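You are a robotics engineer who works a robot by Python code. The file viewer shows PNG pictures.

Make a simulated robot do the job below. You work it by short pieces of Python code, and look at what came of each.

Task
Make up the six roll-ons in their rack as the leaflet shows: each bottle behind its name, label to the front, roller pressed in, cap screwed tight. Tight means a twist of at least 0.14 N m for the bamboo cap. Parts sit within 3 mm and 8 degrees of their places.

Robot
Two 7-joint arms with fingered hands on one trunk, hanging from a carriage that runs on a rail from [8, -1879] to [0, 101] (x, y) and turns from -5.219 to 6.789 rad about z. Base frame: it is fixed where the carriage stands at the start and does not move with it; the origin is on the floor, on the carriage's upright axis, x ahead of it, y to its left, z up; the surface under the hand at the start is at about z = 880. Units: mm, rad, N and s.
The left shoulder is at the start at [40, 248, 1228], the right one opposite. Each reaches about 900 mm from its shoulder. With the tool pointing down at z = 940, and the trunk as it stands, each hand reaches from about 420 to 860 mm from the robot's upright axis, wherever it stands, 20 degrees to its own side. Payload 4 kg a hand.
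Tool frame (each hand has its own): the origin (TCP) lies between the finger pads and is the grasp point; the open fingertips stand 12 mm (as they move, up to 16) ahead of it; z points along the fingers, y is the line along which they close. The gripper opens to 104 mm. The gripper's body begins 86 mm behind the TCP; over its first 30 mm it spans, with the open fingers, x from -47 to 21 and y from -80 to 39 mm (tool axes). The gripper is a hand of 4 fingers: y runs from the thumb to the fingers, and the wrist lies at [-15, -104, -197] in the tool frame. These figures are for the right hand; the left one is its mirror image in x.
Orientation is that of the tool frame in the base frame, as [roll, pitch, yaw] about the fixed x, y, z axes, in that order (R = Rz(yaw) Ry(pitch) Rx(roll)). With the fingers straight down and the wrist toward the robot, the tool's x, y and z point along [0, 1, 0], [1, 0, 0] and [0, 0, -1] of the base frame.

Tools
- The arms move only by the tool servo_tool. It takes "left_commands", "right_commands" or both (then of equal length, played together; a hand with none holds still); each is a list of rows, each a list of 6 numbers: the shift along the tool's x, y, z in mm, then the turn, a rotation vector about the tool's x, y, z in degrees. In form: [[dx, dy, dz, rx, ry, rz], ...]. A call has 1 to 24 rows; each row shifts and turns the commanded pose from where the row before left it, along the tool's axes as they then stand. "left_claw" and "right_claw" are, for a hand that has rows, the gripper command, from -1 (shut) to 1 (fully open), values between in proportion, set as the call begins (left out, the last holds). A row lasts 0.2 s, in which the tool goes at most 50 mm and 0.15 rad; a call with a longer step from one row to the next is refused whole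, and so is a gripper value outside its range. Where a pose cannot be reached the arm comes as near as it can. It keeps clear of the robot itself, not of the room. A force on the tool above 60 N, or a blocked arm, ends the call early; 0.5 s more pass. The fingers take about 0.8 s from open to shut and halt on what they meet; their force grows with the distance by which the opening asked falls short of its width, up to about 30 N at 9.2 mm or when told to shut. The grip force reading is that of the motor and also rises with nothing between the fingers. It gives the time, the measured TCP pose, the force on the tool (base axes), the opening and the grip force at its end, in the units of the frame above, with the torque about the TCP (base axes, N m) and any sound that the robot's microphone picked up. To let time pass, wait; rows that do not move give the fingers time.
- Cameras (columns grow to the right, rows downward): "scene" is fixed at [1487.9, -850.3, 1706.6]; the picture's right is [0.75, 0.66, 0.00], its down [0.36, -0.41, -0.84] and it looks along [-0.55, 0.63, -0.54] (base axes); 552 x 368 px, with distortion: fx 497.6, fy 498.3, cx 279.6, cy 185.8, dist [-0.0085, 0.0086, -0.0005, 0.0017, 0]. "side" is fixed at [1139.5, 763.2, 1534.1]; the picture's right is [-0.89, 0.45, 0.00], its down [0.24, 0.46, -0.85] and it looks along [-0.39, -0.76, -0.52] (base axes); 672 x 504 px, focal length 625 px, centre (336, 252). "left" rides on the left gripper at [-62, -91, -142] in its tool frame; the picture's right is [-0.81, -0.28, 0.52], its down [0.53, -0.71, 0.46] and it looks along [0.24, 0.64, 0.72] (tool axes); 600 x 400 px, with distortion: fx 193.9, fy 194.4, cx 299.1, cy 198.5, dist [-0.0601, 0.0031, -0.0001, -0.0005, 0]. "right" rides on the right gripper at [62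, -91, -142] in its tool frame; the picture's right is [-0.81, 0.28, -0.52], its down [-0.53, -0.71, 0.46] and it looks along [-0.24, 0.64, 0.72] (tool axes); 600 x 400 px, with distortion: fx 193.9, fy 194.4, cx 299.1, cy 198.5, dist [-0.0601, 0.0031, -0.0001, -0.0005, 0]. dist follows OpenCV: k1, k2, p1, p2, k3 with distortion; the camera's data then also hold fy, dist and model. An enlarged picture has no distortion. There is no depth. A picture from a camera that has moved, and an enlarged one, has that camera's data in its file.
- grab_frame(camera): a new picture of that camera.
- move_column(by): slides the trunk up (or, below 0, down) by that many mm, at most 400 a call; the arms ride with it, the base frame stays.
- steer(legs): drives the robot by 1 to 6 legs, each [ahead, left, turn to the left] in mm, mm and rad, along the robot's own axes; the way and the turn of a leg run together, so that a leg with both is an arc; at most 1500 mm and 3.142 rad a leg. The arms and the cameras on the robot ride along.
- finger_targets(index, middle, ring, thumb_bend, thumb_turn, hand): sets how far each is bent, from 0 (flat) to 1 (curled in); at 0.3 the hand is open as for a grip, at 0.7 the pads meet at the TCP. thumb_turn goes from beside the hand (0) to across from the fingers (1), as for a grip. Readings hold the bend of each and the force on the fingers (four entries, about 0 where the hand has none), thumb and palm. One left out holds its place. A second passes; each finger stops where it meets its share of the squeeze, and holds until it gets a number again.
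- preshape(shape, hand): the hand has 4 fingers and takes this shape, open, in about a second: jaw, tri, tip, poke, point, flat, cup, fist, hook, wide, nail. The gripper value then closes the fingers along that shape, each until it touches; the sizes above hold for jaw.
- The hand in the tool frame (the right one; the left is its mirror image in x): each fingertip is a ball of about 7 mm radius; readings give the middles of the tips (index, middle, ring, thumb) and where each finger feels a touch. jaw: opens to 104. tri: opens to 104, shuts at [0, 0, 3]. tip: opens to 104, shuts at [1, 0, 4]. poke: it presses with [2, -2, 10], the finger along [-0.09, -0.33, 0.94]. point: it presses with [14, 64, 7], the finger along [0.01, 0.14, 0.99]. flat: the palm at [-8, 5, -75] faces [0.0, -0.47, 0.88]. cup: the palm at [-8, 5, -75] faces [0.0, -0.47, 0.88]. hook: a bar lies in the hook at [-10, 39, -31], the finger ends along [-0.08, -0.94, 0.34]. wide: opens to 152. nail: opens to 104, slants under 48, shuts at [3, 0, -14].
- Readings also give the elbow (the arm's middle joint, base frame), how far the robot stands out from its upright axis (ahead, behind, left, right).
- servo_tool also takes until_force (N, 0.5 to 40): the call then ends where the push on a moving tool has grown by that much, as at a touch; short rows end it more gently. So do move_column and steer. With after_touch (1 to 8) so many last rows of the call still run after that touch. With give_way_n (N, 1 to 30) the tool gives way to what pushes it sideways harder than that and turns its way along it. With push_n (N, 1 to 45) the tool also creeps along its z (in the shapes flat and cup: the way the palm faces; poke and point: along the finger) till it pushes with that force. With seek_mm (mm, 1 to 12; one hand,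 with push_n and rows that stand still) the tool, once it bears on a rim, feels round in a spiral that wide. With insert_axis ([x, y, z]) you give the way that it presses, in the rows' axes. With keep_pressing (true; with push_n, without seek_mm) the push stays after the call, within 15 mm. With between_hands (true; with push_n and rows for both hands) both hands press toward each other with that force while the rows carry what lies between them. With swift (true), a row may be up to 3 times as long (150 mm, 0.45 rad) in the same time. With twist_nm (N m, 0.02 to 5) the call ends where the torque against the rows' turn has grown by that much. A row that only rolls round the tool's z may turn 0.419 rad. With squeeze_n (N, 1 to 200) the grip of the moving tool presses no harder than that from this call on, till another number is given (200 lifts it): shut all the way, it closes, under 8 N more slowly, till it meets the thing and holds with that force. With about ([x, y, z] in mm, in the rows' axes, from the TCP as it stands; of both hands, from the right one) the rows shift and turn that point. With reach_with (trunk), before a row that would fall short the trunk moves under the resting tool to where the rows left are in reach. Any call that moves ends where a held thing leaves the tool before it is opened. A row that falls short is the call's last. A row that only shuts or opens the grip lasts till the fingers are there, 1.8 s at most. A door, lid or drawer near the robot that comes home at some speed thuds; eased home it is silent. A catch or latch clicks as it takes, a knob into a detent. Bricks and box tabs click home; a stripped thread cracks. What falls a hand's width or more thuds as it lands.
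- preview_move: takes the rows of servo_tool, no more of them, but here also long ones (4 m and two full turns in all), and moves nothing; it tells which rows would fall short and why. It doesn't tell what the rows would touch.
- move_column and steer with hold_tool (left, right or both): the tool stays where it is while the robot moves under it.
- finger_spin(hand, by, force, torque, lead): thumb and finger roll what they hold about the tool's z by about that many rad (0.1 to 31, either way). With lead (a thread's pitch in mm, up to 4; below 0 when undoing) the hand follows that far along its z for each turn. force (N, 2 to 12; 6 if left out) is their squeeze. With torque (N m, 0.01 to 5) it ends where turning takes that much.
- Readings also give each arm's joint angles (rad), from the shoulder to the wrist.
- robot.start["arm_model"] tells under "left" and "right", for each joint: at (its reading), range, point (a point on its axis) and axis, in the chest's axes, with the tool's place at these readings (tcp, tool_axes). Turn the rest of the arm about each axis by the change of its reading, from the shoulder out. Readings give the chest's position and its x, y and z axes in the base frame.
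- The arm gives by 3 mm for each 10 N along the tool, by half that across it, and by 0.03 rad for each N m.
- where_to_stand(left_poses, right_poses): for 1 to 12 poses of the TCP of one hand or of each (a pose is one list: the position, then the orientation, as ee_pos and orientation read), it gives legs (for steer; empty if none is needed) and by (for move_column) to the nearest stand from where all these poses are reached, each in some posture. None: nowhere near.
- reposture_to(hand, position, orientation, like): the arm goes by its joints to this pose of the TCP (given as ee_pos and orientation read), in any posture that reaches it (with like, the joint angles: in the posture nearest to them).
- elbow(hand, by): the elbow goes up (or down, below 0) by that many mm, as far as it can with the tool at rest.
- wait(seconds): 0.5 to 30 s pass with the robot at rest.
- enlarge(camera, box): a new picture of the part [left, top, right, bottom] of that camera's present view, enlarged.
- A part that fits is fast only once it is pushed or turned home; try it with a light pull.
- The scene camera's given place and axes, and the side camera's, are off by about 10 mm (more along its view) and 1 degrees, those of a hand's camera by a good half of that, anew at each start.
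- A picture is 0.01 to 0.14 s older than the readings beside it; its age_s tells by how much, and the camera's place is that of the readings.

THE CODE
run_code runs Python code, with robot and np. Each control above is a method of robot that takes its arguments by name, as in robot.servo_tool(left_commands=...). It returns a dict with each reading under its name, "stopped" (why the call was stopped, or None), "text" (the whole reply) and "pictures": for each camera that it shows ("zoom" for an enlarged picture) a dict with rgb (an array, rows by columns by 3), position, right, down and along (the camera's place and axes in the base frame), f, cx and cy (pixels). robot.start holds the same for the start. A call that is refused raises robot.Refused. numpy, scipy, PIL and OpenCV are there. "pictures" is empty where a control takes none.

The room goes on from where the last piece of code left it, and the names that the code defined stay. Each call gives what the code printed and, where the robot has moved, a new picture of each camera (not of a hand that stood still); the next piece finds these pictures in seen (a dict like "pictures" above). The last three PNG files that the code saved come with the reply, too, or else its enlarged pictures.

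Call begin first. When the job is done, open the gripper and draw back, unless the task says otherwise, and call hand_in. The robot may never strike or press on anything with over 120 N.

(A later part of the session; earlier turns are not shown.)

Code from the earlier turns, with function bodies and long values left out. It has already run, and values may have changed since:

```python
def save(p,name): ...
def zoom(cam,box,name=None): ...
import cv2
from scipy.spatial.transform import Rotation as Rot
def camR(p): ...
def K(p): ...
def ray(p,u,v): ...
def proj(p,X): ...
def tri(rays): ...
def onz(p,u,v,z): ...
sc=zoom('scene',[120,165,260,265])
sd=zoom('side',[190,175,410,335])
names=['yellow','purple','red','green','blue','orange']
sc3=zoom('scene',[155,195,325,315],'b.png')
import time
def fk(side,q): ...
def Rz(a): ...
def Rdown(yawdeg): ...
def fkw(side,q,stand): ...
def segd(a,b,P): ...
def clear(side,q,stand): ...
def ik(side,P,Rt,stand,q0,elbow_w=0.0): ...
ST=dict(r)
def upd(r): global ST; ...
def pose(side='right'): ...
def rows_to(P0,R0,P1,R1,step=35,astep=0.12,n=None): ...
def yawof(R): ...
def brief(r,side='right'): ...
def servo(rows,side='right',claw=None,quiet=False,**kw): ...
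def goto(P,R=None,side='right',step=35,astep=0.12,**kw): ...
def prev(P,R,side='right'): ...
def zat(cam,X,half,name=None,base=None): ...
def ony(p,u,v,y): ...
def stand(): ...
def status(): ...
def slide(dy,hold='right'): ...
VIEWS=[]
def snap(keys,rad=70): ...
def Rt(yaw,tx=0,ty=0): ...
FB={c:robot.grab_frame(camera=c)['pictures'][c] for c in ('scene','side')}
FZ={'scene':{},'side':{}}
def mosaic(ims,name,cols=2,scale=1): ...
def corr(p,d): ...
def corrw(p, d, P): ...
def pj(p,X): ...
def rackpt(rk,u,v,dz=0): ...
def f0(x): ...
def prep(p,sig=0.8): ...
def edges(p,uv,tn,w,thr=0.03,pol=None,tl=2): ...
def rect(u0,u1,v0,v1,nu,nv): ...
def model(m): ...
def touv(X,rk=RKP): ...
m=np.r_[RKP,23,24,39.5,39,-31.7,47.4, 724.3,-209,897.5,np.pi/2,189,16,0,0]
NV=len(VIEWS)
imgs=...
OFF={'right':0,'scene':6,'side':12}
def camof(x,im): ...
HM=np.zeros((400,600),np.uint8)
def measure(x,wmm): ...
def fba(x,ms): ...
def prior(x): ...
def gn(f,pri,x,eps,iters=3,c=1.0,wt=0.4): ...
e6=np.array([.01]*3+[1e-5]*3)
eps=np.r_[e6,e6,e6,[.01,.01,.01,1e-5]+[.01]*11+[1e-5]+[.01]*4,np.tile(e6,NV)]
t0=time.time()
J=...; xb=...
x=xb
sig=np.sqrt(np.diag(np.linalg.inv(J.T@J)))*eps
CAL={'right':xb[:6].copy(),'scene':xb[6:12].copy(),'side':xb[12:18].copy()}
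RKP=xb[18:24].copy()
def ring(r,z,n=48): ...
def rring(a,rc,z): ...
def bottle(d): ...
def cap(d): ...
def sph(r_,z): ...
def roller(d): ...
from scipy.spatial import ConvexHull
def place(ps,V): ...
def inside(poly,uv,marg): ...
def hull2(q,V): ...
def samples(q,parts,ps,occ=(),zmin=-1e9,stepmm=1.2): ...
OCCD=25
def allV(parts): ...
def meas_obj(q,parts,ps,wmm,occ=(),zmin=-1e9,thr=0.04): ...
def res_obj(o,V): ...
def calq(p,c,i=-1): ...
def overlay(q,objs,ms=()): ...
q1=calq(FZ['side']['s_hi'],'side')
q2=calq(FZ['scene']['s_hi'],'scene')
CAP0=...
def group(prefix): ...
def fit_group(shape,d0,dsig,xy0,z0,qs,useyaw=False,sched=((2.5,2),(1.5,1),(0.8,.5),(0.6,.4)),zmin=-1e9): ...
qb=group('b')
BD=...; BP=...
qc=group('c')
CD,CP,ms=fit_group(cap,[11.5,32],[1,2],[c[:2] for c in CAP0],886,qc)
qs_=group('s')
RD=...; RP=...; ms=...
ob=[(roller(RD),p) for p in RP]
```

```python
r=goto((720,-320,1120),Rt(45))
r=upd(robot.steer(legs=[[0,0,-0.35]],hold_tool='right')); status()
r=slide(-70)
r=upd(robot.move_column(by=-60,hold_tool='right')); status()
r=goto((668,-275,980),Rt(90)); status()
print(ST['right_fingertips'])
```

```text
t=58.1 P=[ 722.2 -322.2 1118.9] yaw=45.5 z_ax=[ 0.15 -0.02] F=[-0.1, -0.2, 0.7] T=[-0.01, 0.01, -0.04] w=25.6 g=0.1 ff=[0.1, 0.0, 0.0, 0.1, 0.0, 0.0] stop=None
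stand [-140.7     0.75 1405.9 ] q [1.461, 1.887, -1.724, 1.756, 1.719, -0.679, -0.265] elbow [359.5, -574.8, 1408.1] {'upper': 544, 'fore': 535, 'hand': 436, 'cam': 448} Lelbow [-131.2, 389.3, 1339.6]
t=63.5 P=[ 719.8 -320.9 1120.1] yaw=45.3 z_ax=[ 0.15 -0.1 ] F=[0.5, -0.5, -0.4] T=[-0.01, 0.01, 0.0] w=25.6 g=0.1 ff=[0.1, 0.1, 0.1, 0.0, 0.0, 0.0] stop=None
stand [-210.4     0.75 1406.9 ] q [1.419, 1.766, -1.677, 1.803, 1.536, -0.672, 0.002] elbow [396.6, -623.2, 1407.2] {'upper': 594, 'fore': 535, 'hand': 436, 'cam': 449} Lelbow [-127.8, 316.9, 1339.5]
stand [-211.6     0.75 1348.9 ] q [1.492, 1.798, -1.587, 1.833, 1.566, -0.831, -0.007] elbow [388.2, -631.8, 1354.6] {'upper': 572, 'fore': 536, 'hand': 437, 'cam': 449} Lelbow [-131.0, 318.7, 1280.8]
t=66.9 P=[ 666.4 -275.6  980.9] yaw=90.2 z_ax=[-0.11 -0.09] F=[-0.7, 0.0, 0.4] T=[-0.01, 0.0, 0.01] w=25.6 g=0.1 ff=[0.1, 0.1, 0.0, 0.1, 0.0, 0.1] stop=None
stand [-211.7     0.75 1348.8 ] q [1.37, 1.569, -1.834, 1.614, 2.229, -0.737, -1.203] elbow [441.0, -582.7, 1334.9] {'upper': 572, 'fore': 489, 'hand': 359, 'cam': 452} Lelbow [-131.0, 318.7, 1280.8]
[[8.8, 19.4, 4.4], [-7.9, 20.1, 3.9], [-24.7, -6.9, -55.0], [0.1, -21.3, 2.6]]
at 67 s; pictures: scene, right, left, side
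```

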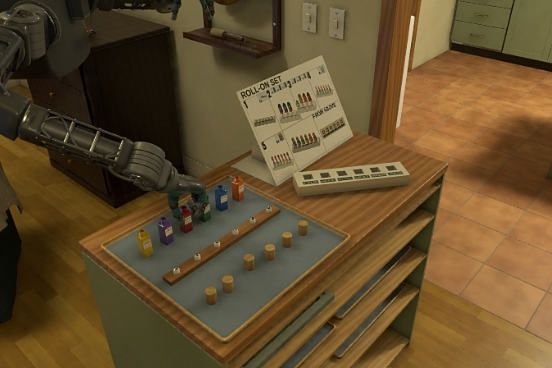

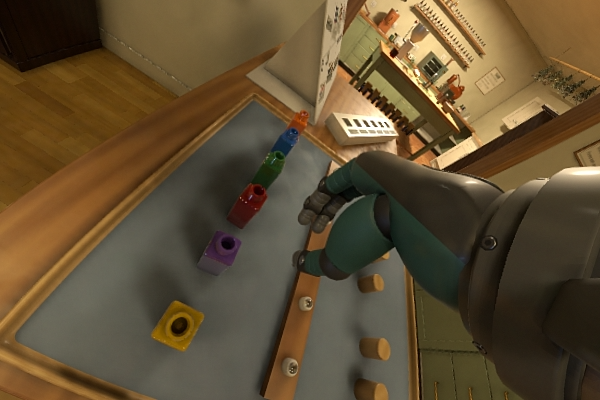

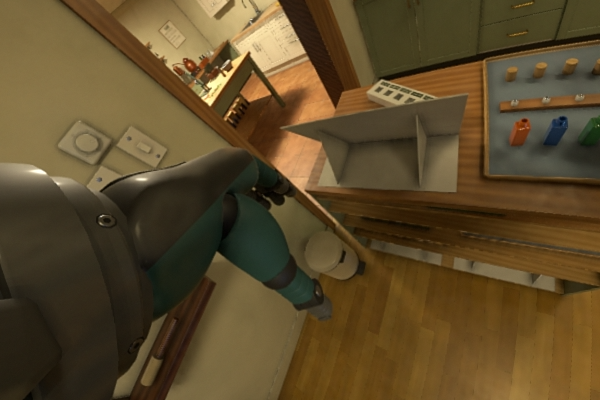

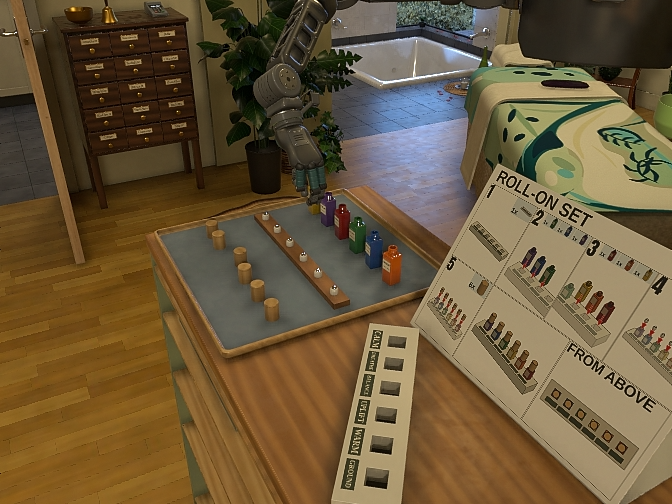

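```python
r=goto((666,-275,908),Rt(90),step=20)
r=servo([[0,0,1,0,0,0]]*16,until_force=2); print(r['text'][:300]); print(r['right_fingertips'])
r=upd(robot.wait(seconds=0.6)); brief(r); print(r['right_fingertips'])
P,R=pose(); tips=P+np.array(ST['right_fingertips'])@R.T; print(tips)
qa=calq(zat('scene',P,46),'scene'); qh=calq(zat('right',P,55),'right')
def ball(r_=7): return [('hull',np.r_[sph(r_,0),sph(r_,0)*[1,1,-1]])]
ob=[(ball(),np.r_[t,0,0,0]) for t in tips[[0,1,3]]]
mosaic([overlay(qa,ob),overlay(qh,ob)],'a.png',scale=1.2)
r=servo([[0,0,-5,0,0,0]]*3)
```

```text
t=68.3 P=[ 667.3 -274.2  907.1] yaw=90.0 z_ax=[-0.17 -0.09] F=[-0.2, -0.1, 0.6] T=[0.0, 0.03, -0.01] w=25.6 g=0.0 ff=[0.0, 0.0, 0.0, 0.1, 0.0, 0.0] stop=None
t=71.2 P=[ 666.9 -274.   897. ] yaw=90.0 z_ax=[-0.17 -0.09] F=[0.3, 0.0, 1.1] T=[-0.01, 0.01, -0.02] w=25.5 g=0.1 ff=[0.0, 0.0, 0.0, 0.0, 1.8, 0.0] stop=stopped in row 12 (right hand): the force on the tool changed by as much as was asked; the commanded pose now lies on the row's line, as far along as the tool got
time_s: 71.2
left_ee_pos: [177.8, 188.0, 1280.3]
left_orientation: [3.141, -0.001, 2.322]
left_ft_force: [0.1, 0.9, -0.6]
left_wrist_torque: [-0.04, 0.02, -0.03]
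left_gripper_width: 103.8
left_grasp_force: 0.0
left_shape: jaw
left_bend: [0.3, 0.3, 0.3, 0.3, 0.97]
left_finger forces: [0.0, 0.1, 0.0, 
[[8.8, 19.4, 4.4], [-7.9, 20.1, 3.9], [-24.7, -6.9, -55.0], [0.1, -21.3, 2.6]]
t=71.8 P=[ 666.9 -274.   897. ] yaw=90.0 z_ax=[-0.17 -0.09] F=[-0.1, 0.1, 1.7] T=[-0.03, 0.0, 0.0] w=25.5 g=0.0 ff=[0.1, 0.1, 0.0, 0.0, 1.8, 0.0] stop=None
[[8.8, 19.4, 4.4], [-7.9, 20.1, 3.9], [-24.7, -6.9, -55.0], [0.1, -21.3, 2.6]]
[[ 658.1  -254.6   892.6 ]
 [ 674.8  -253.91  893.04]
 [ 691.76 -280.83  951.94]
 [ 666.78 -295.3   894.43]]
t=72.8 P=[ 666.2 -272.4  912. ] yaw=90.0 z_ax=[-0.17  0.03] F=[-0.2, 0.0, 0.0] T=[0.02, 0.03, 0.01] w=25.5 g=0.1 ff=[0.1, 0.0, 0.0, 0.1, 0.0, 0.0] stop=None
at 73 s; pictures: scene, right, side, a.png
```

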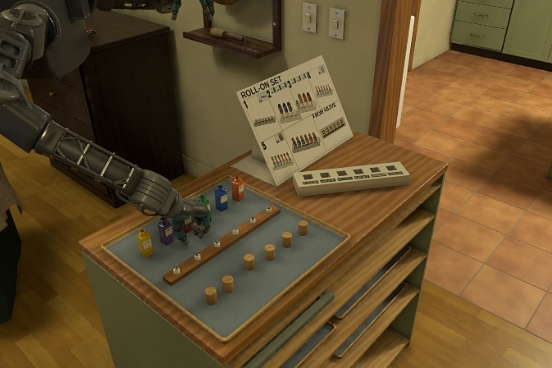

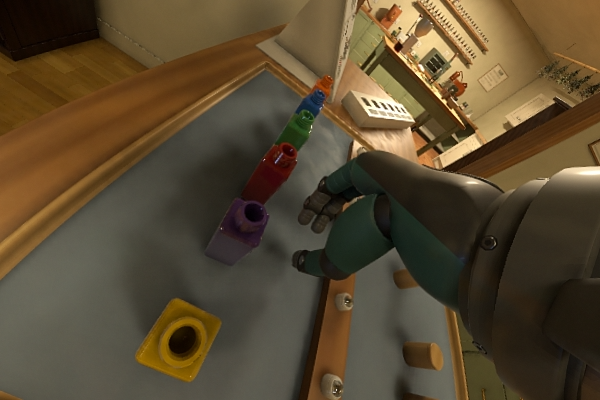

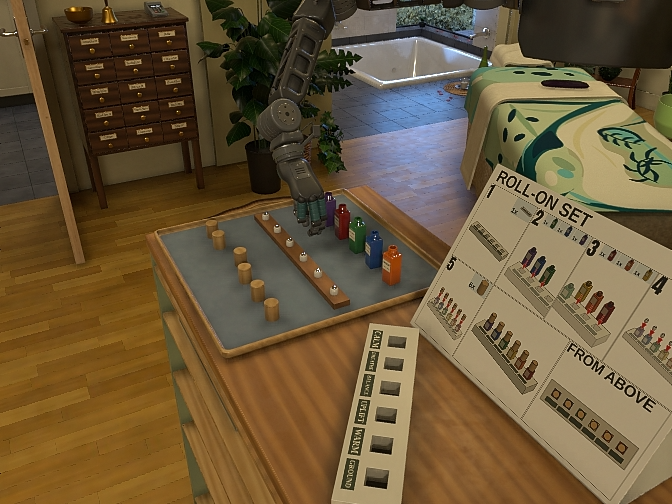

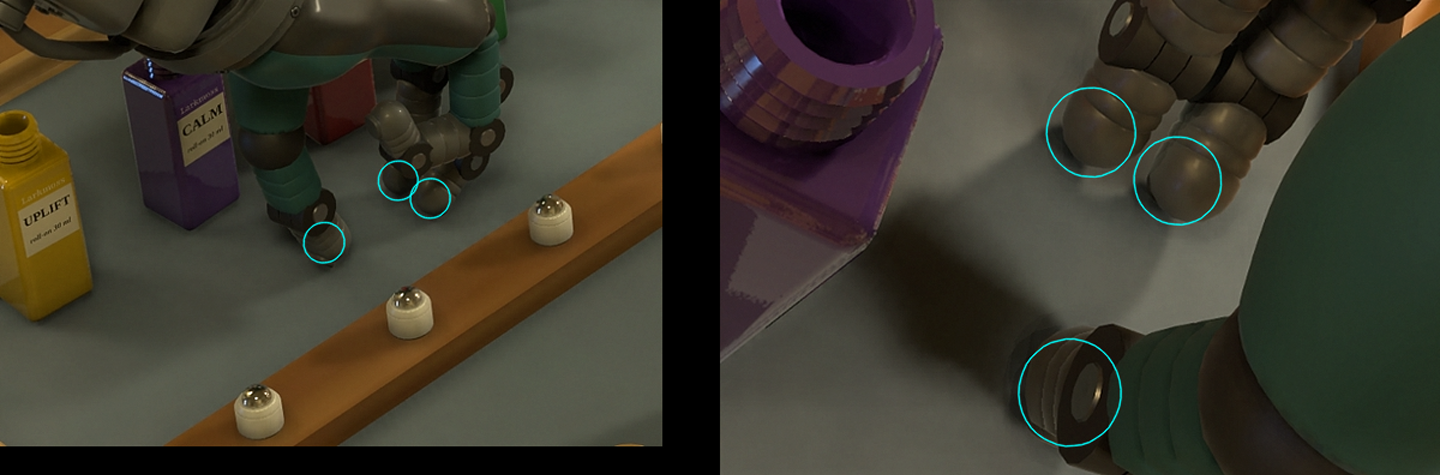

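```python
_S=np.array([[x,y,z] for x in(-1,0,1) for y in(-1,0,1) for z in(-1,0,1) if (x,y,z)!=(0,0,0)],float); _S/=np.linalg.norm(_S,axis=1,keepdims=True)
def caps_(a,ra,b,rb): return np.r_[a+_S*ra,b+_S*rb]
def finger_occ():
    P,R=pose(); T=np.array(ST['right_fingertips'],float); o=[]
    for k in range(3):
        t=T[k]
        if t[2]>-25:
            d=t+[0,15,-13]; p=t+[0,28,-38]; mcp=np.array([t[0]*1.6,28,-82])
            o+=[caps_(t,7.5,d,9.5),caps_(d,9.5,p,10.5),caps_(p,10.5,mcp,11)]
        else:
            d=t+[0,5,18]; p=t+[0,32,22]; mcp=np.array([t[0],28,-82])
            o+=[caps_(t,8,d,10),caps_(d,10,p,11),caps_(p,11,mcp,11)]
    t=T[3]; ip=t+[0,-13,-26]; mcp=np.array([0,-48,-62.]); b=np.array([-5,-45,-105.])
    o+=[caps_(t,8.5,ip,10.5),caps_(ip,11,mcp,13),caps_(mcp,14,b,21),caps_(np.array([-10,20,-95.]),33,np.array([-15,-60,-150.]),36)]
    return [P+v@R.T for v in o]
def look(X,cams=('scene','side','right'),rad=50):
    qs={}
    for c in cams:
        if c=='right':
            b=robot.grab_frame(camera='right')['pictures']['right']; bq=corr(b,CAL[c]); z=((X-bq['position'])@camR(bq))[2]
            u,v=proj(bq,X)[0]; half=float(np.clip(rad*1.4*194/z,50,150))
        else:
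            b=FB[c]; u,v=proj(corr(b,CAL[c]),X)[0]; half=46 if c=='scene' else 56
        H,W=b['rgb'].shape[:2]; hh=half*H/W; u=np.clip(u,half,W-half); v=np.clip(v,hh,H-hh)
        qs[c]=calq(zoom(c,[float(u-half),float(v-hh),float(u+half),float(v+hh)]),c)
    return qs
def fit_pose(qs,parts,ps0,sig=(3,3,3,.08,.08,.08),occ=(),zmin=-1e9,sched=((2.5,1.5),(1.5,.8),(0.8,.4),(0.6,.3)),name='a.png',wts=None,extra=()):
    global OCCD
    ps0=np.array(ps0,float); V0=allV(parts); cen=V0.mean(0); R0=Rot.from_rotvec(ps0[3:]); c0=ps0[:3]+R0.apply(cen)
    def mk(d): Rn=Rot.from_rotvec(d[3:])*R0; return np.r_[c0+d[:3]-Rn.apply(cen),Rn.as_rotvec()]
    d=np.zeros(6); wts=wts or {'scene':1,'side':1,'right':0.3}
    for wmm,c in sched:
        ms={k:meas_obj(q,parts,mk(d),wmm,occ,zmin) for k,q in qs.items()}; ms={k:v for k,v in ms.items() if v is not None}
        def f(d):
            V=place(mk(d),V0); return np.concatenate([res_obj(o,V)*wts[k] for k,o in ms.items()])
        d,J=gn(f,lambda d:d/np.array(sig),d,np.array([.01]*3+[1e-4]*3),3,c*.5,1.5)
    ps=mk(d); V=place(ps,V0)
    info={k:(len(o[1]),round(float(np.median(abs(res_obj(o,V)))),2)) for k,o in ms.items()}
    if name: mosaic([crop(overlay(q,[(parts,ps)]+list(extra),ms.values()),q,V) for q in qs.values()],name,cols=3)
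    return ps,info
def crop(im,q,V,size=400):
    uv=pj(q,V); c=(uv.min(0)+uv.max(0))/2; h=max((uv.max(0)-uv.min(0)).max()*0.62,70)
    M=np.array([[size/2/h,0,size/2-c[0]*size/2/h],[0,size/2/h,size/2-c[1]*size/2/h]]); return cv2.warpAffine(im,M,(size,size),flags=cv2.INTER_LINEAR)
def desc(ps):
    R=Rot.from_rotvec(ps[3:]).as_matrix(); return f"pos={ps[:3]} tilt(x,y deg)={np.degrees(R[:2,2])} yaw={np.degrees(np.arctan2(R[1,0],R[0,0])):.1f}"
def claw(w): return 2*w/104-1
BOT=dict(zip(names,BP)); BPARTS=bottle(BD)
r=goto((666,-290,995),Rt(92),claw=claw(36))
b=BOT['purple']; yaw=90+np.degrees(b[5])
r=goto((b[0],b[1],990),Rt(yaw)); r=goto((b[0],b[1],972),Rt(yaw)); print(ST['right_fingertips'])
qs=look(b[:3]+[0,0,45]); 
ps,info=fit_pose({'right':qs['right']},BPARTS,b,sig=(3,3,.05,1e-4,1e-4,1e-4),occ=finger_occ(),wts={'right':1},name=None); print(desc(ps),info)
ob=[([('hull',v)],np.zeros(6)) for v in finger_occ()]
mosaic([overlay(q,ob+[(BPARTS,b)]) for q in qs.values()],'a.png')
```

```text
t=73.9 P=[ 664.8 -291.3  995.8] yaw=91.9 z_ax=[0.28 0.16] F=[-0.7, -0.2, -0.1] T=[0.02, 0.01, -0.03] w=34.3 g=0.1 ff=[0.1, 0.0, 0.0, 0.0, 0.0, 0.1] stop=None
t=74.7 P=[ 607.6 -306.1  989.8] yaw=93.3 z_ax=[-0.12  0.08] F=[0.4, 0.4, -0.4] T=[0.01, 0.04, 0.01] w=34.3 g=0.0 ff=[0.0, 0.0, 0.0, 0.1, 0.0, 0.1] stop=None
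t=75.4 P=[ 605.8 -307.7  972.4] yaw=93.4 z_ax=[ 0.13 -0.31] F=[0.9, -0.1, 0.3] T=[0.01, 0.0, 0.0] w=34.3 g=0.2 ff=[0.1, 0.1, 0.0, 0.0, 0.0, 0.0] stop=None
[[9.2, 25.2, 4.3], [-8.5, 24.8, 4.1], [-24.7, -6.9, -55.0], [0.4, -26.4, 2.5]]
pos=[ 606.07 -305.69  886.56] tilt(x,y deg)=[ 0. -0.] yaw=3.4 {'right': (143, 0.2)}
at 75 s; pictures: scene, right, side, a.png
```

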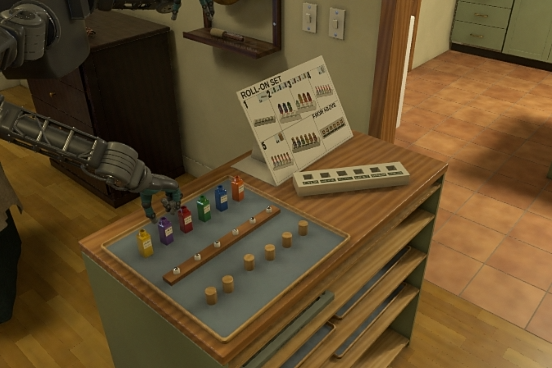

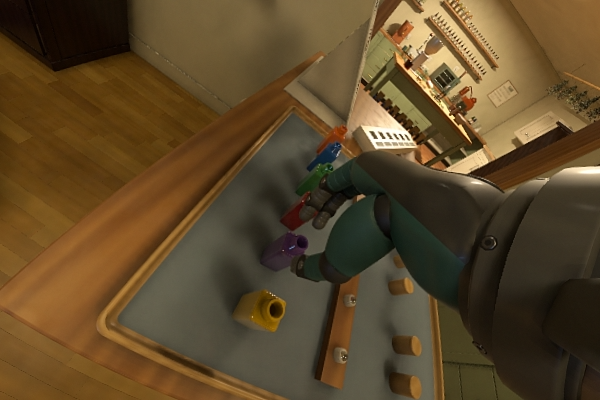

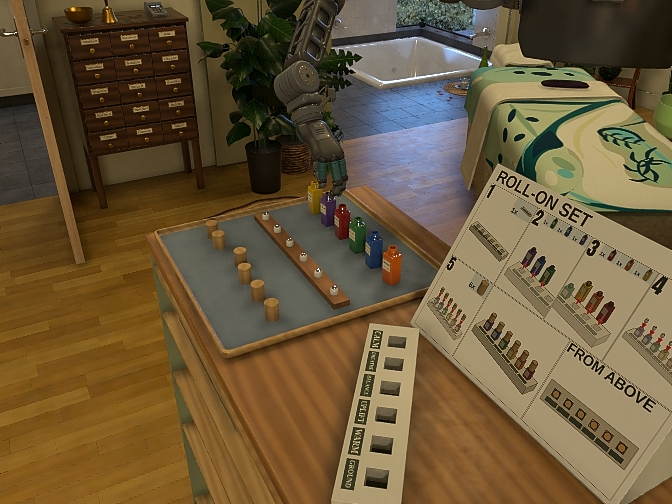

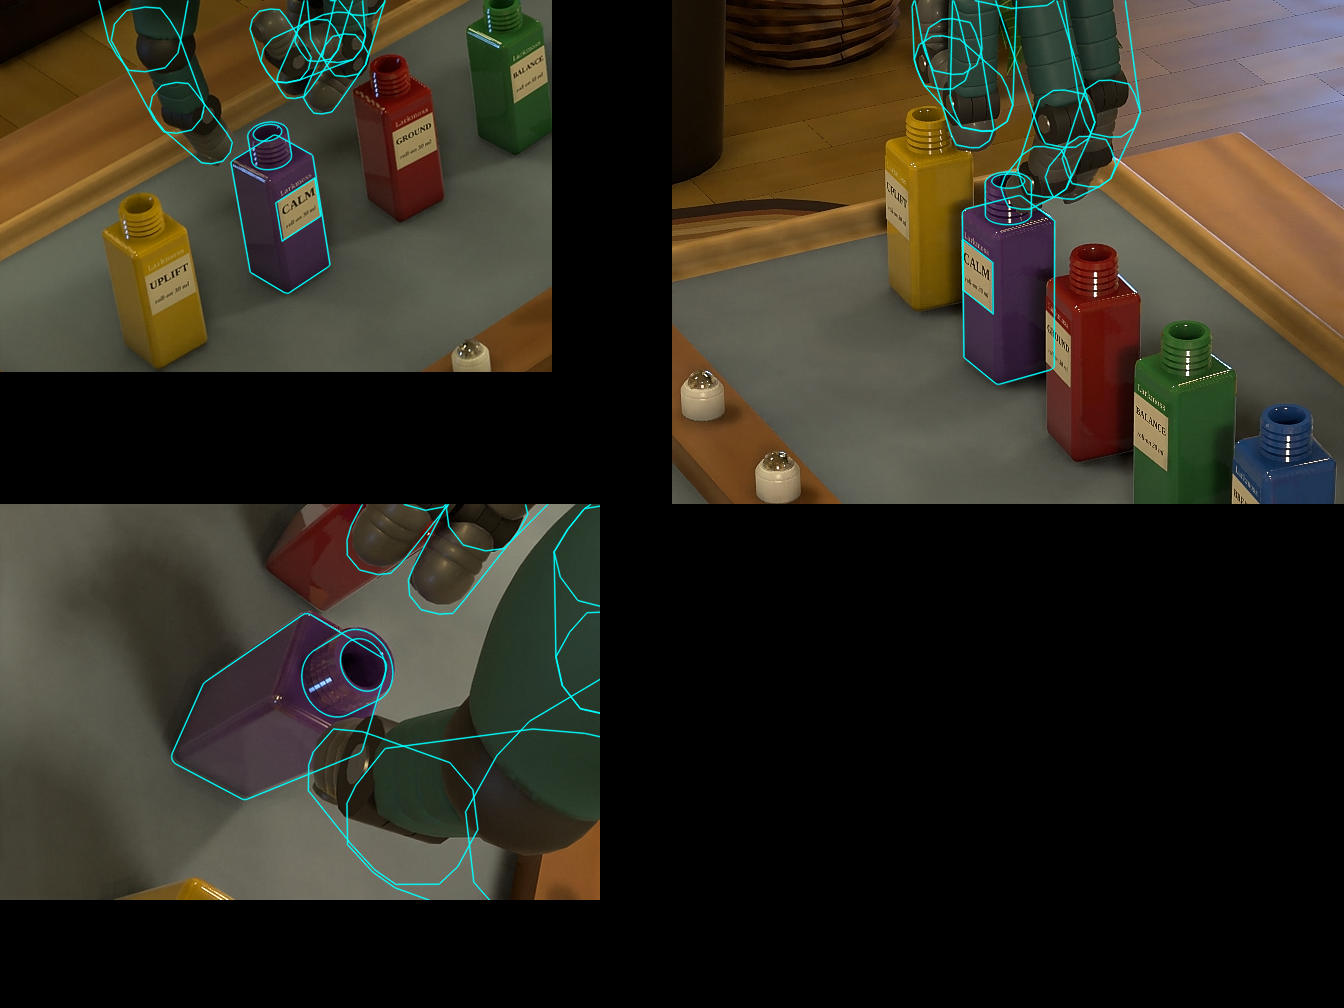

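```python
def finger_occ():
    P,R=pose(); T=np.array(ST['right_fingertips'],float); o=[]
    for k in range(3):
        t=T[k]
        if t[2]>-25:
            d=t+[0,15,-13]; p=t+[0,26,-38]; mcp=np.array([t[0]*1.6,28,-82])
            o+=[caps_(t,7.8,d,9.8),caps_(d,9.8,p,11),caps_(p,11,mcp,11)]
        else:
            d=t+[0,5,18]; p=t+[0,32,22]; mcp=np.array([t[0],28,-82])
            o+=[caps_(t,8,d,10),caps_(d,10,p,11),caps_(p,11,mcp,11)]
    t=T[3]; ip=t+[0,-8,-25]; mcp=np.array([0,t[1]*0.4-27,-60.]); b=np.array([-5,-25,-100.])
    o+=[caps_(t,9,ip,11),caps_(ip,11,mcp,13),caps_(mcp,14,b,24),caps_(np.array([-10,20,-95.]),33,np.array([-15,-60,-150.]),36)]
    return [P+v@R.T for v in o]
def rel(d,drot=(0,0,0),n=None,step=10,**kw):
    """shift d and rotation vector drot (deg), both in base axes, about the TCP"""
    P,R=pose(); return servo(rows_to(P,R,P+np.array(d,float),Rot.from_rotvec(np.radians(drot)).as_matrix()@R,step,0.1,n),**kw)
P,R=pose(); d=ps[:3]-P; 
r=rel([d[0],d[1]+0.5,0])
r=rel([0,0,943-972.4],step=4,until_force=2.5)
qs=look(b[:3]+[0,0,45]); mosaic([overlay(q,[(BPARTS,b)]) for q in qs.values()],'a.png')
```

```text
t=75.9 P=[ 607.1 -305.7  973.1] yaw=93.3 z_ax=[ 0.13 -0.31] F=[-0.2, -0.3, -0.3] T=[-0.02, 0.0, 0.03] w=34.3 g=0.1 ff=[0.0, 0.0, 0.2, 0.0, 0.1, 0.0] stop=None
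t=77.9 P=[ 605.5 -304.3  942.1] yaw=93.4 z_ax=[ 0.08 -0.32] F=[0.1, 0.6, 0.6] T=[-0.03, 0.01, 0.03] w=34.3 g=0.1 ff=[0.0, 0.1, 0.1, 0.1, 0.1, 0.1] stop=None
at 78 s; pictures: scene, right, side, a.png
```

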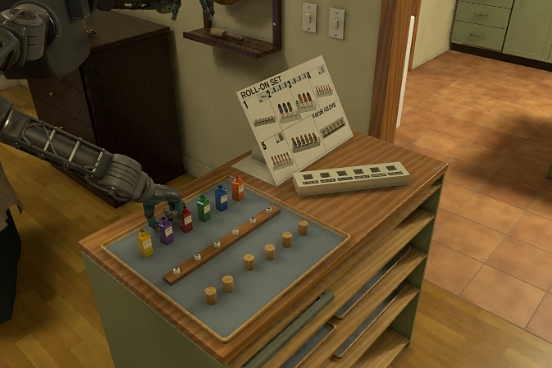

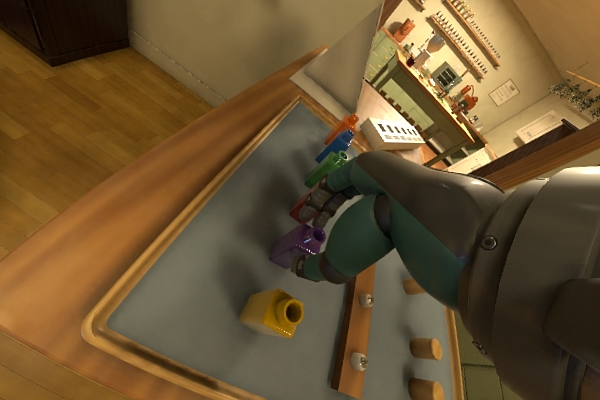

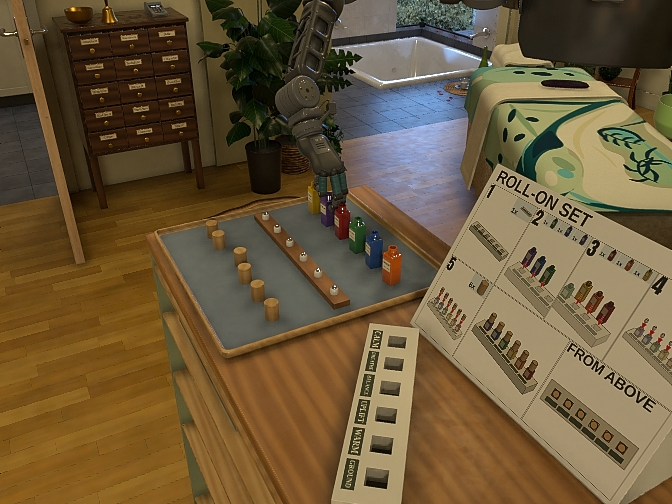

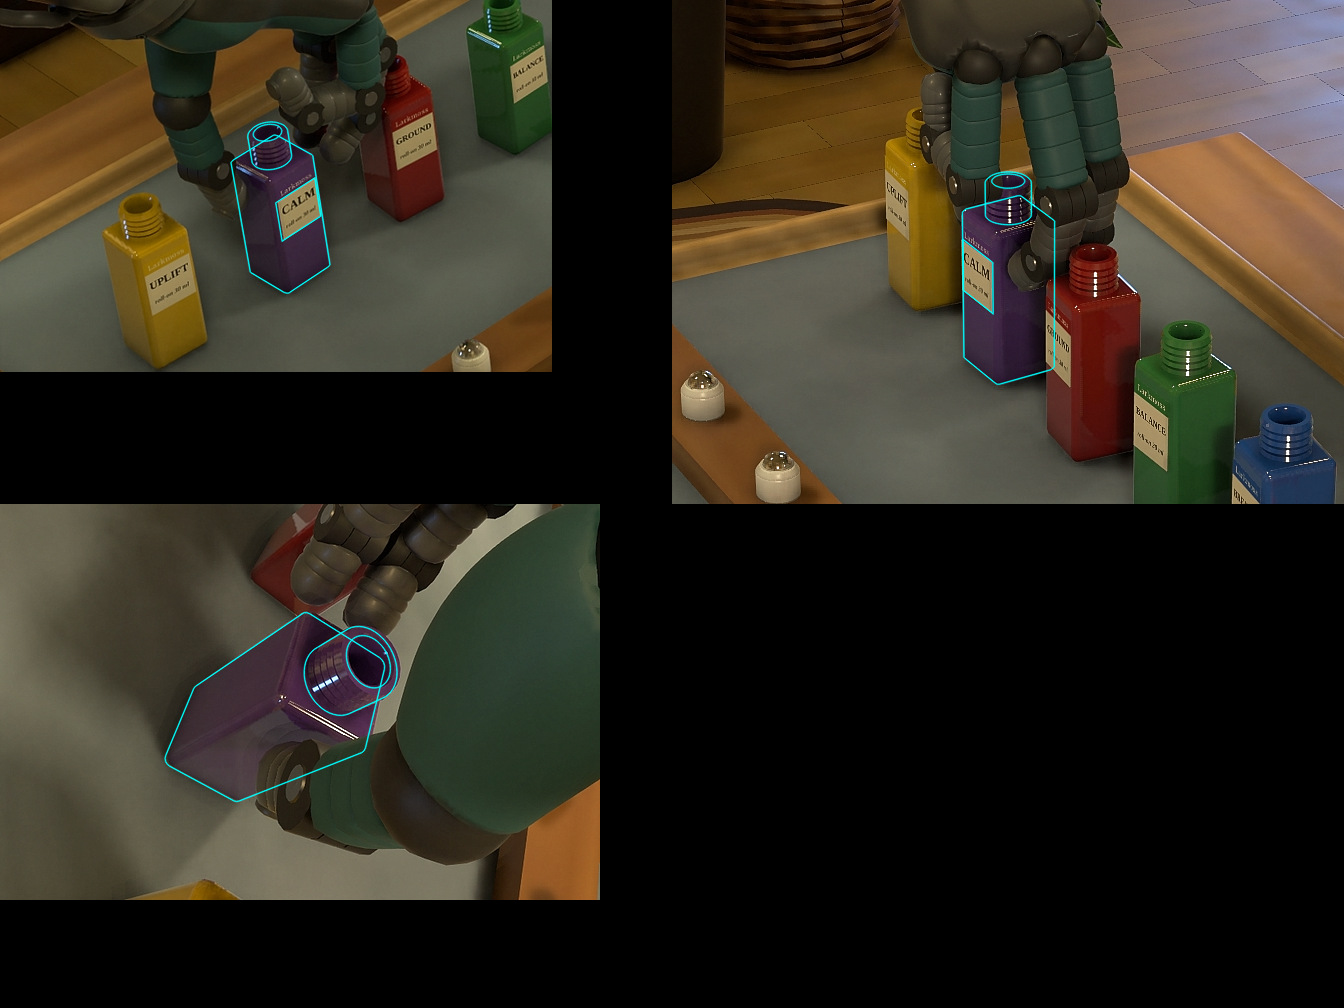

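```python
r=rel([0,-0.8,0])
r=servo([[0]*6]*2,claw=-1,squeeze_n=10); print(r['right_fingertips']); print(r['text'][-500:])
qs=look(b[:3]+[0,0,40]); ps,info=fit_pose(qs,BPARTS,b,occ=finger_occ()+[place(BOT[n],allV(BPARTS)) for n in ('red','yellow')]); print(desc(ps),info)
def intool(ps):
    P,R=pose(); return R.T@(ps[:3]-P), R.T@Rot.from_rotvec(ps[3:]).as_matrix()
def fromtool(h):
    P,R=pose(); return np.r_[P+R@h[0],Rot.from_matrix(R@h[1]).as_rotvec()]
HELD=intool(ps); print(HELD)
r=rel([0,0,8],step=4); r=rel([0,0,82],step=20)
ps0=fromtool(HELD); qs=look(ps0[:3]+[0,0,40]); ps,info=fit_pose(qs,BPARTS,ps0,occ=finger_occ(),name='b.png'); print(desc(ps),info); print(intool(ps))
```

```text
t=78.2 P=[ 605.5 -304.3  942.1] yaw=93.4 z_ax=[ 0.08 -0.32] F=[0.1, -0.2, -0.1] T=[-0.03, -0.01, 0.02] w=34.3 g=0.1 ff=[0.1, 0.0, 0.0, 0.0, 0.1, 0.0] stop=None
t=79.5 P=[ 605.4 -304.3  942.2] yaw=93.4 z_ax=[ 0.08 -0.32] F=[0.6, -0.1, 0.2] T=[-0.01, -0.05, -0.06] w=20.7 g=10.0 ff=[4.9, 3.9, 0.0, 0.0, 9.1, 0.0] stop=None
[[7.3, 18.3, 3.9], [-8.2, 18.3, 4.0], [-25.4, -6.8, -59.1], [-0.3, -18.1, 2.3]]
8.1, 2.3]]
right_touch: [[8.3, 12.5, 4.2], [-9.7, 14.2, 4.6], -, [0.1, -13.7, 3.8]]
right_joint angles: [1.22, 1.672, -1.831, 1.766, 2.262, -0.621, -1.333]
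right_elbow: [414.0, -607.9, 1343.2]
right joints allow a turn about the tool's z of: [0.349, -2.443]
trunk travel left (down, up): [-471.0, 292.0]
robot x, y, heading: [0.1, -214.9, 0.747]
stands out: [476.0, 94.0, 556.0, 649.0]
chest position: [1.6, -211.6, 1348.8]
chest axes: [[0.7318, 0.6815, 0.0], [-0.6815, 0.7318, 0.0], [0.0, 0.0, 1.0]]
pos=[ 606.34 -306.21  887.33] tilt(x,y deg)=[-0.07  2.56] yaw=4.0 {'scene': (178, 0.17), 'side': (107, 0.12), 'right': (75, 0.27)}
(array([-0.77, -1.66, 54.88]), array([[-1.  ,  0.01, -0.  ],
       [ 0.01,  1.  ,  0.04],
       [ 0.  ,  0.04, -1.  ]]))
t=80.3 P=[ 605.4 -305.9  949.7] yaw=93.2 z_ax=[-0.04 -0.27] F=[0.1, 0.4, -0.5] T=[0.0, -0.01, 0.04] w=20.4 g=9.8 ff=[4.9, 4.6, 0.0, 0.0, 9.6, 0.0] stop=None
t=81.8 P=[ 605.8 -307.3 1032.6] yaw=93.5 z_ax=[ 0.07 -0.26] F=[-0.1, -0.3, -1.1] T=[-0.04, 0.0, 0.0] w=20.3 g=10.5 ff=[4.9, 4.4, 0.1, 0.0, 9.3, 0.0] stop=None
pos=[ 606.75 -308.    977.62] tilt(x,y deg)=[-0.86  2.5 ] yaw=6.2 {'scene': (192, 0.12), 'side': (120, 0.31), 'right': (75, 0.31)}
(array([-0.85, -0.51, 54.98]), array([[-1.  ,  0.05,  0.01],
       [ 0.05,  1.  ,  0.04],
       [-0.01,  0.04, -1.  ]]))
at 82 s; pictures: scene, right, side, a.png, b.png
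```

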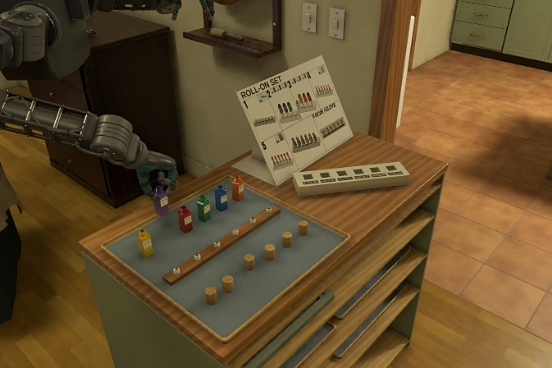

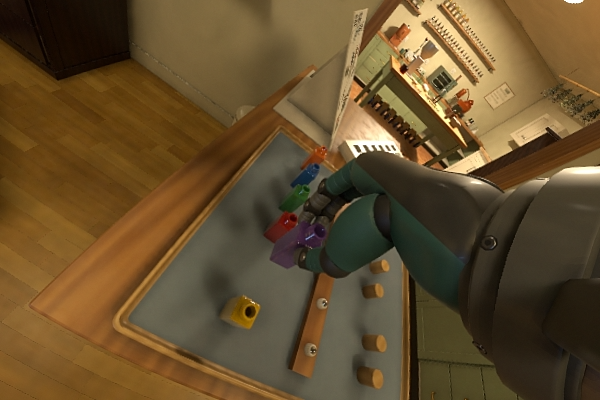

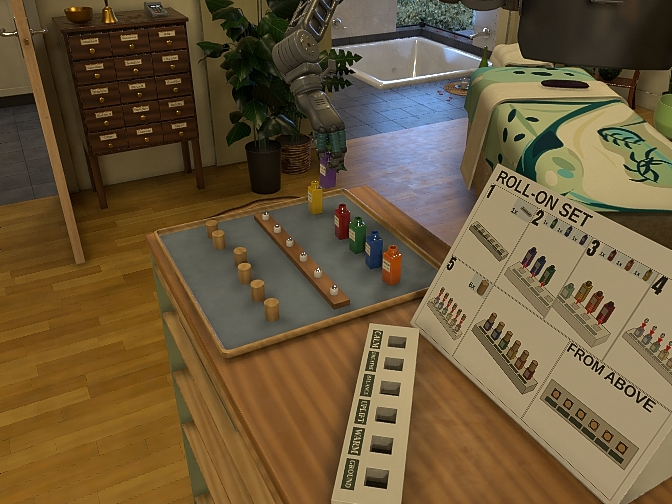

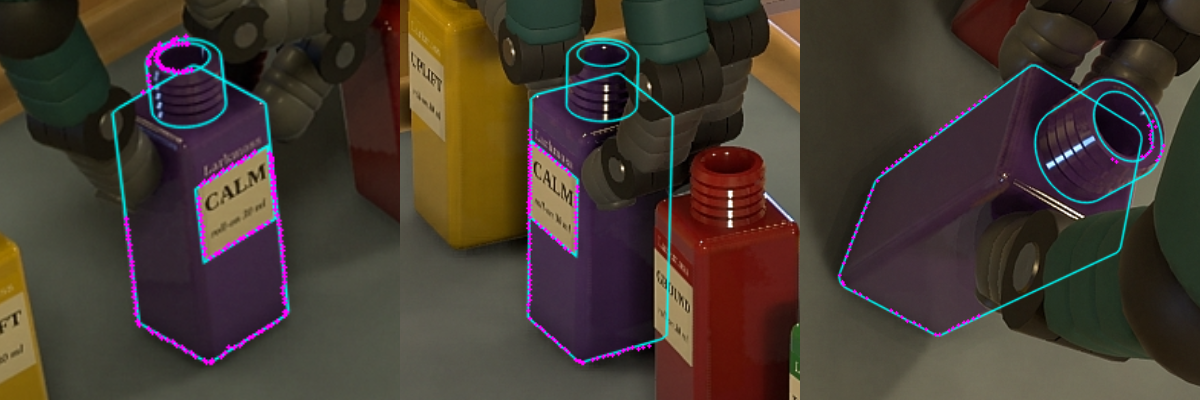

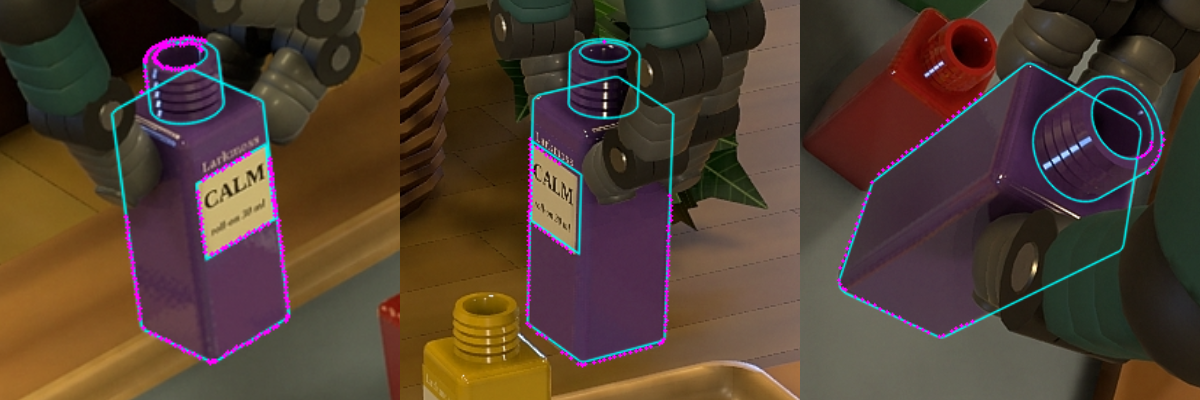

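```python
def fit_pose(qs,parts,ps0,sig=(3,3,3,.08,.08,.08),occ=(),zmin=-1e9,sched=((2.5,1.5),(1.5,.8),(0.8,.4),(0.6,.3)),name='a.png',wts=None,extra=()):
    ps0=np.array(ps0,float); V0=allV(parts); cen=V0.mean(0); R0=Rot.from_rotvec(ps0[3:]); c0=ps0[:3]+R0.apply(cen)
    def mk(d): Rn=Rot.from_rotvec(d[3:6])*R0; return np.r_[c0+d[:3]-Rn.apply(cen),Rn.as_rotvec()]
    d=np.zeros(9); wts=wts or {'scene':1,'side':1,'right':0.7}
    sg=np.r_[sig,[0.7 if len(qs)>1 else 1e-3]*3]
    def sh(k,d): return np.r_[d[6:9],0,0,0] if k=='right' else 0
    for wmm,c in sched:
        ms={k:meas_obj(q,parts,mk(d)+sh(k,d),wmm,occ,zmin) for k,q in qs.items()}; ms={k:v for k,v in ms.items() if v is not None}
        def f(d): return np.concatenate([res_obj(o,place(mk(d)+sh(k,d),V0))*wts[k] for k,o in ms.items()])
        d,J=gn(f,lambda d:d/sg,d,np.array([.01]*3+[1e-4]*3+[.01]*3),3,c*.5,1.5)
    ps=mk(d); V=place(ps,V0)
    info={k:(len(o[1]),round(float(np.median(abs(res_obj(o,place(ps+sh(k,d),V0))))),2)) for k,o in ms.items()}; info['handoff']=d[6:9].round(1).tolist()
    if name: mosaic([crop(overlay(q,[(parts,ps+sh(k,d))]+list(extra),ms.values()),q,V) for k,q in qs.items()],name,cols=3)
    return ps,info
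HELD=intool(ps)
def pocket(i): return rackpt(RKP,i*RKP[4],0.)
RYAW=np.degrees(RKP[3])
def tool_for(Pobj,Robj,h):
    R=Robj@h[1].T; return Pobj-R@h[0],R
RB=Rz(RKP[3]-np.pi/2)
r=goto((700,-150,1040),Rt(70)); status()
r=slide(250)
P1,R1=tool_for(pocket(0)+[0,0,40],RB,HELD); print(P1,yawof(R1)); prev(P1,R1)
```

```text
t=83.6 P=[ 700.6 -146.9 1040.2] yaw=70.0 z_ax=[-0.35  0.22] F=[0.4, 0.2, -0.3] T=[0.01, 0.03, -0.02] w=20.1 g=10.1 ff=[4.8, 4.5, 0.0, 0.1, 9.2, 0.0] stop=None
stand [-210.3     0.75 1351.2 ] q [1.354, 1.361, -1.62, 1.639, 1.689, -0.684, -0.286] elbow [480.9, -526.2, 1328.4] {'upper': 570, 'fore': 385, 'hand': 254, 'cam': 311} Lelbow [-132.9, 317.8, 1281.8]
t=89.4 P=[ 699.7 -149.6 1039.5] yaw=69.9 z_ax=[-0.39  0.11] F=[0.4, 0.4, -1.5] T=[-0.02, 0.03, 0.02] w=20.7 g=9.8 ff=[5.3, 4.3, 0.0, 0.0, 9.5, 0.1] stop=None
stand [  39.1     0.75 1344.8 ] q [1.346, 1.838, -1.696, 1.614, 2.201, -0.799, -1.028] elbow [374.3, -388.5, 1354.3] {'upper': 408, 'fore': 387, 'hand': 257, 'cam': 313} Lelbow [-129.6, 569.8, 1279.2]
[ 710.73  135.47 1011.49] 49.534349157551894
every row is in reach
right fingertips at the last pose, as now bent (base frame): [[717.0, 154.0, 1009.0], [730.0, 143.0, 1010.0], [726.0, 114.0, 1078.0], [700.0, 122.0, 1009.0]]
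at 89 s; pictures: scene, right, left, side
```

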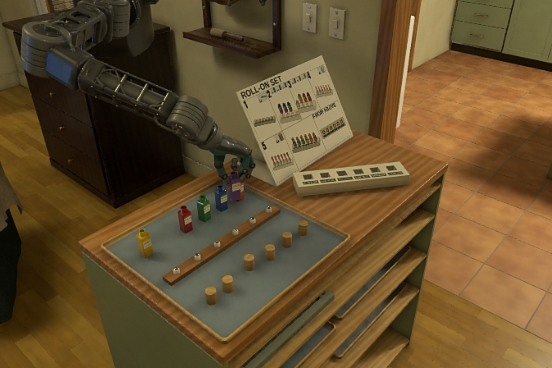

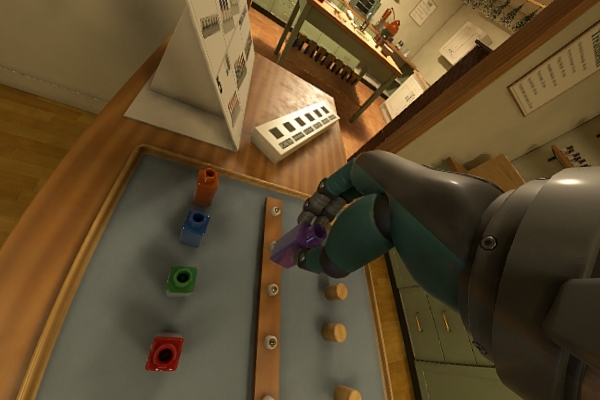

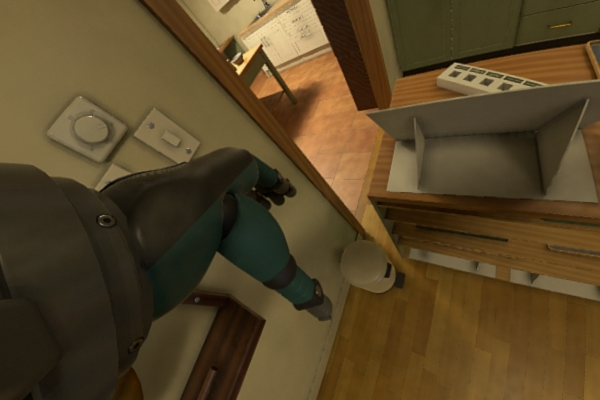

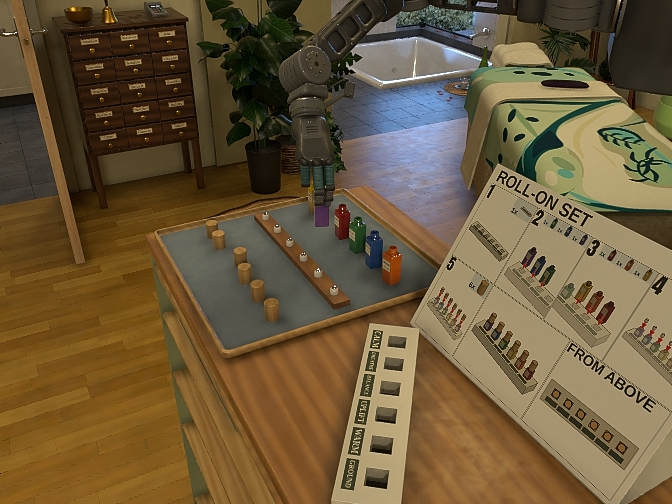

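```python
LP=np.array([[643+(494-643)*s,y,885+(1147-885)*s] for s in np.linspace(0,1,14) for y in np.linspace(68,495,24)])
r=goto((730,30,1030),Rt(58)); status()
r=goto(P1,R1); status()
P1,R1=tool_for(pocket(0)+[0,0,10],RB,HELD); r=goto(P1,R1,step=10); status()
PLACED={}
def held_bottle(name='a.png',zmin=-1e9):
    global HELD
    ps0=fromtool(HELD); qs=look(ps0[:3]+[0,0,35])
    ps,info=fit_pose(qs,BPARTS,ps0,occ=finger_occ()+[place(p,allV(BPARTS)) for p in PLACED.values()],name=name,zmin=zmin); print(desc(ps),info); HELD=intool(ps); return ps
ps=held_bottle(); print(pocket(0),RYAW-90)
```

```text
t=91.1 P=[ 730.6   28.3 1032.1] yaw=58.0 z_ax=[ 0.05 -0.34] F=[1.1, 0.4, -1.3] T=[0.0, 0.03, 0.0] w=20.7 g=10.0 ff=[5.3, 4.2, 0.0, 0.0, 9.4, 0.0] stop=None
stand [  38.9     0.75 1344.8 ] q [1.264, 1.487, -1.552, 1.642, 1.62, -0.648, -0.162] elbow [454.4, -315.3, 1327.5] {'upper': 378, 'fore': 248, 'hand': 154, 'cam': 155} Lelbow [-129.6, 569.8, 1279.2]
t=92.3 P=[ 710.1  139.  1011.1] yaw=49.8 z_ax=[1.18 2.64] F=[-0.6, 0.2, -1.0] T=[0.01, 0.0, 0.0] w=20.6 g=10.1 ff=[5.2, 4.2, 0.0, 0.0, 9.4, 0.0] stop=None
stand [  39.      0.75 1344.6 ] q [1.283, 1.274, -1.604, 1.674, 1.14, -0.62, 0.494] elbow [488.2, -259.8, 1309.3] {'upper': 342, 'fore': 164, 'hand': 121, 'cam': 94} Lelbow [-129.6, 569.8, 1279.2]
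t=93.3 P=[711.3 134.  981. ] yaw=49.4 z_ax=[0.86 2.32] F=[0.0, -0.3, -0.8] T=[0.0, 0.02, 0.01] w=20.6 g=9.5 ff=[5.2, 4.1, 0.0, 0.0, 9.4, 0.0] stop=None
stand [  39.1     0.75 1344.6 ] q [1.232, 1.251, -1.616, 1.632, 1.107, -0.571, 0.518] elbow [490.3, -253.3, 1299.8] {'upper': 336, 'fore': 153, 'hand': 107, 'cam': 81} Lelbow [-129.6, 569.8, 1279.2]
pos=[711.64 134.75 925.44] tilt(x,y deg)=[-0.37 -0.26] yaw=-39.2 {'scene': (210, 0.14), 'side': (55, 0.25), 'right': (72, 0.16), 'handoff': [0.7, -0.3, 0.4]}
[712.   136.61 916.52] -37.70836906462751
at 93 s; pictures: scene, right, side, a.png
```

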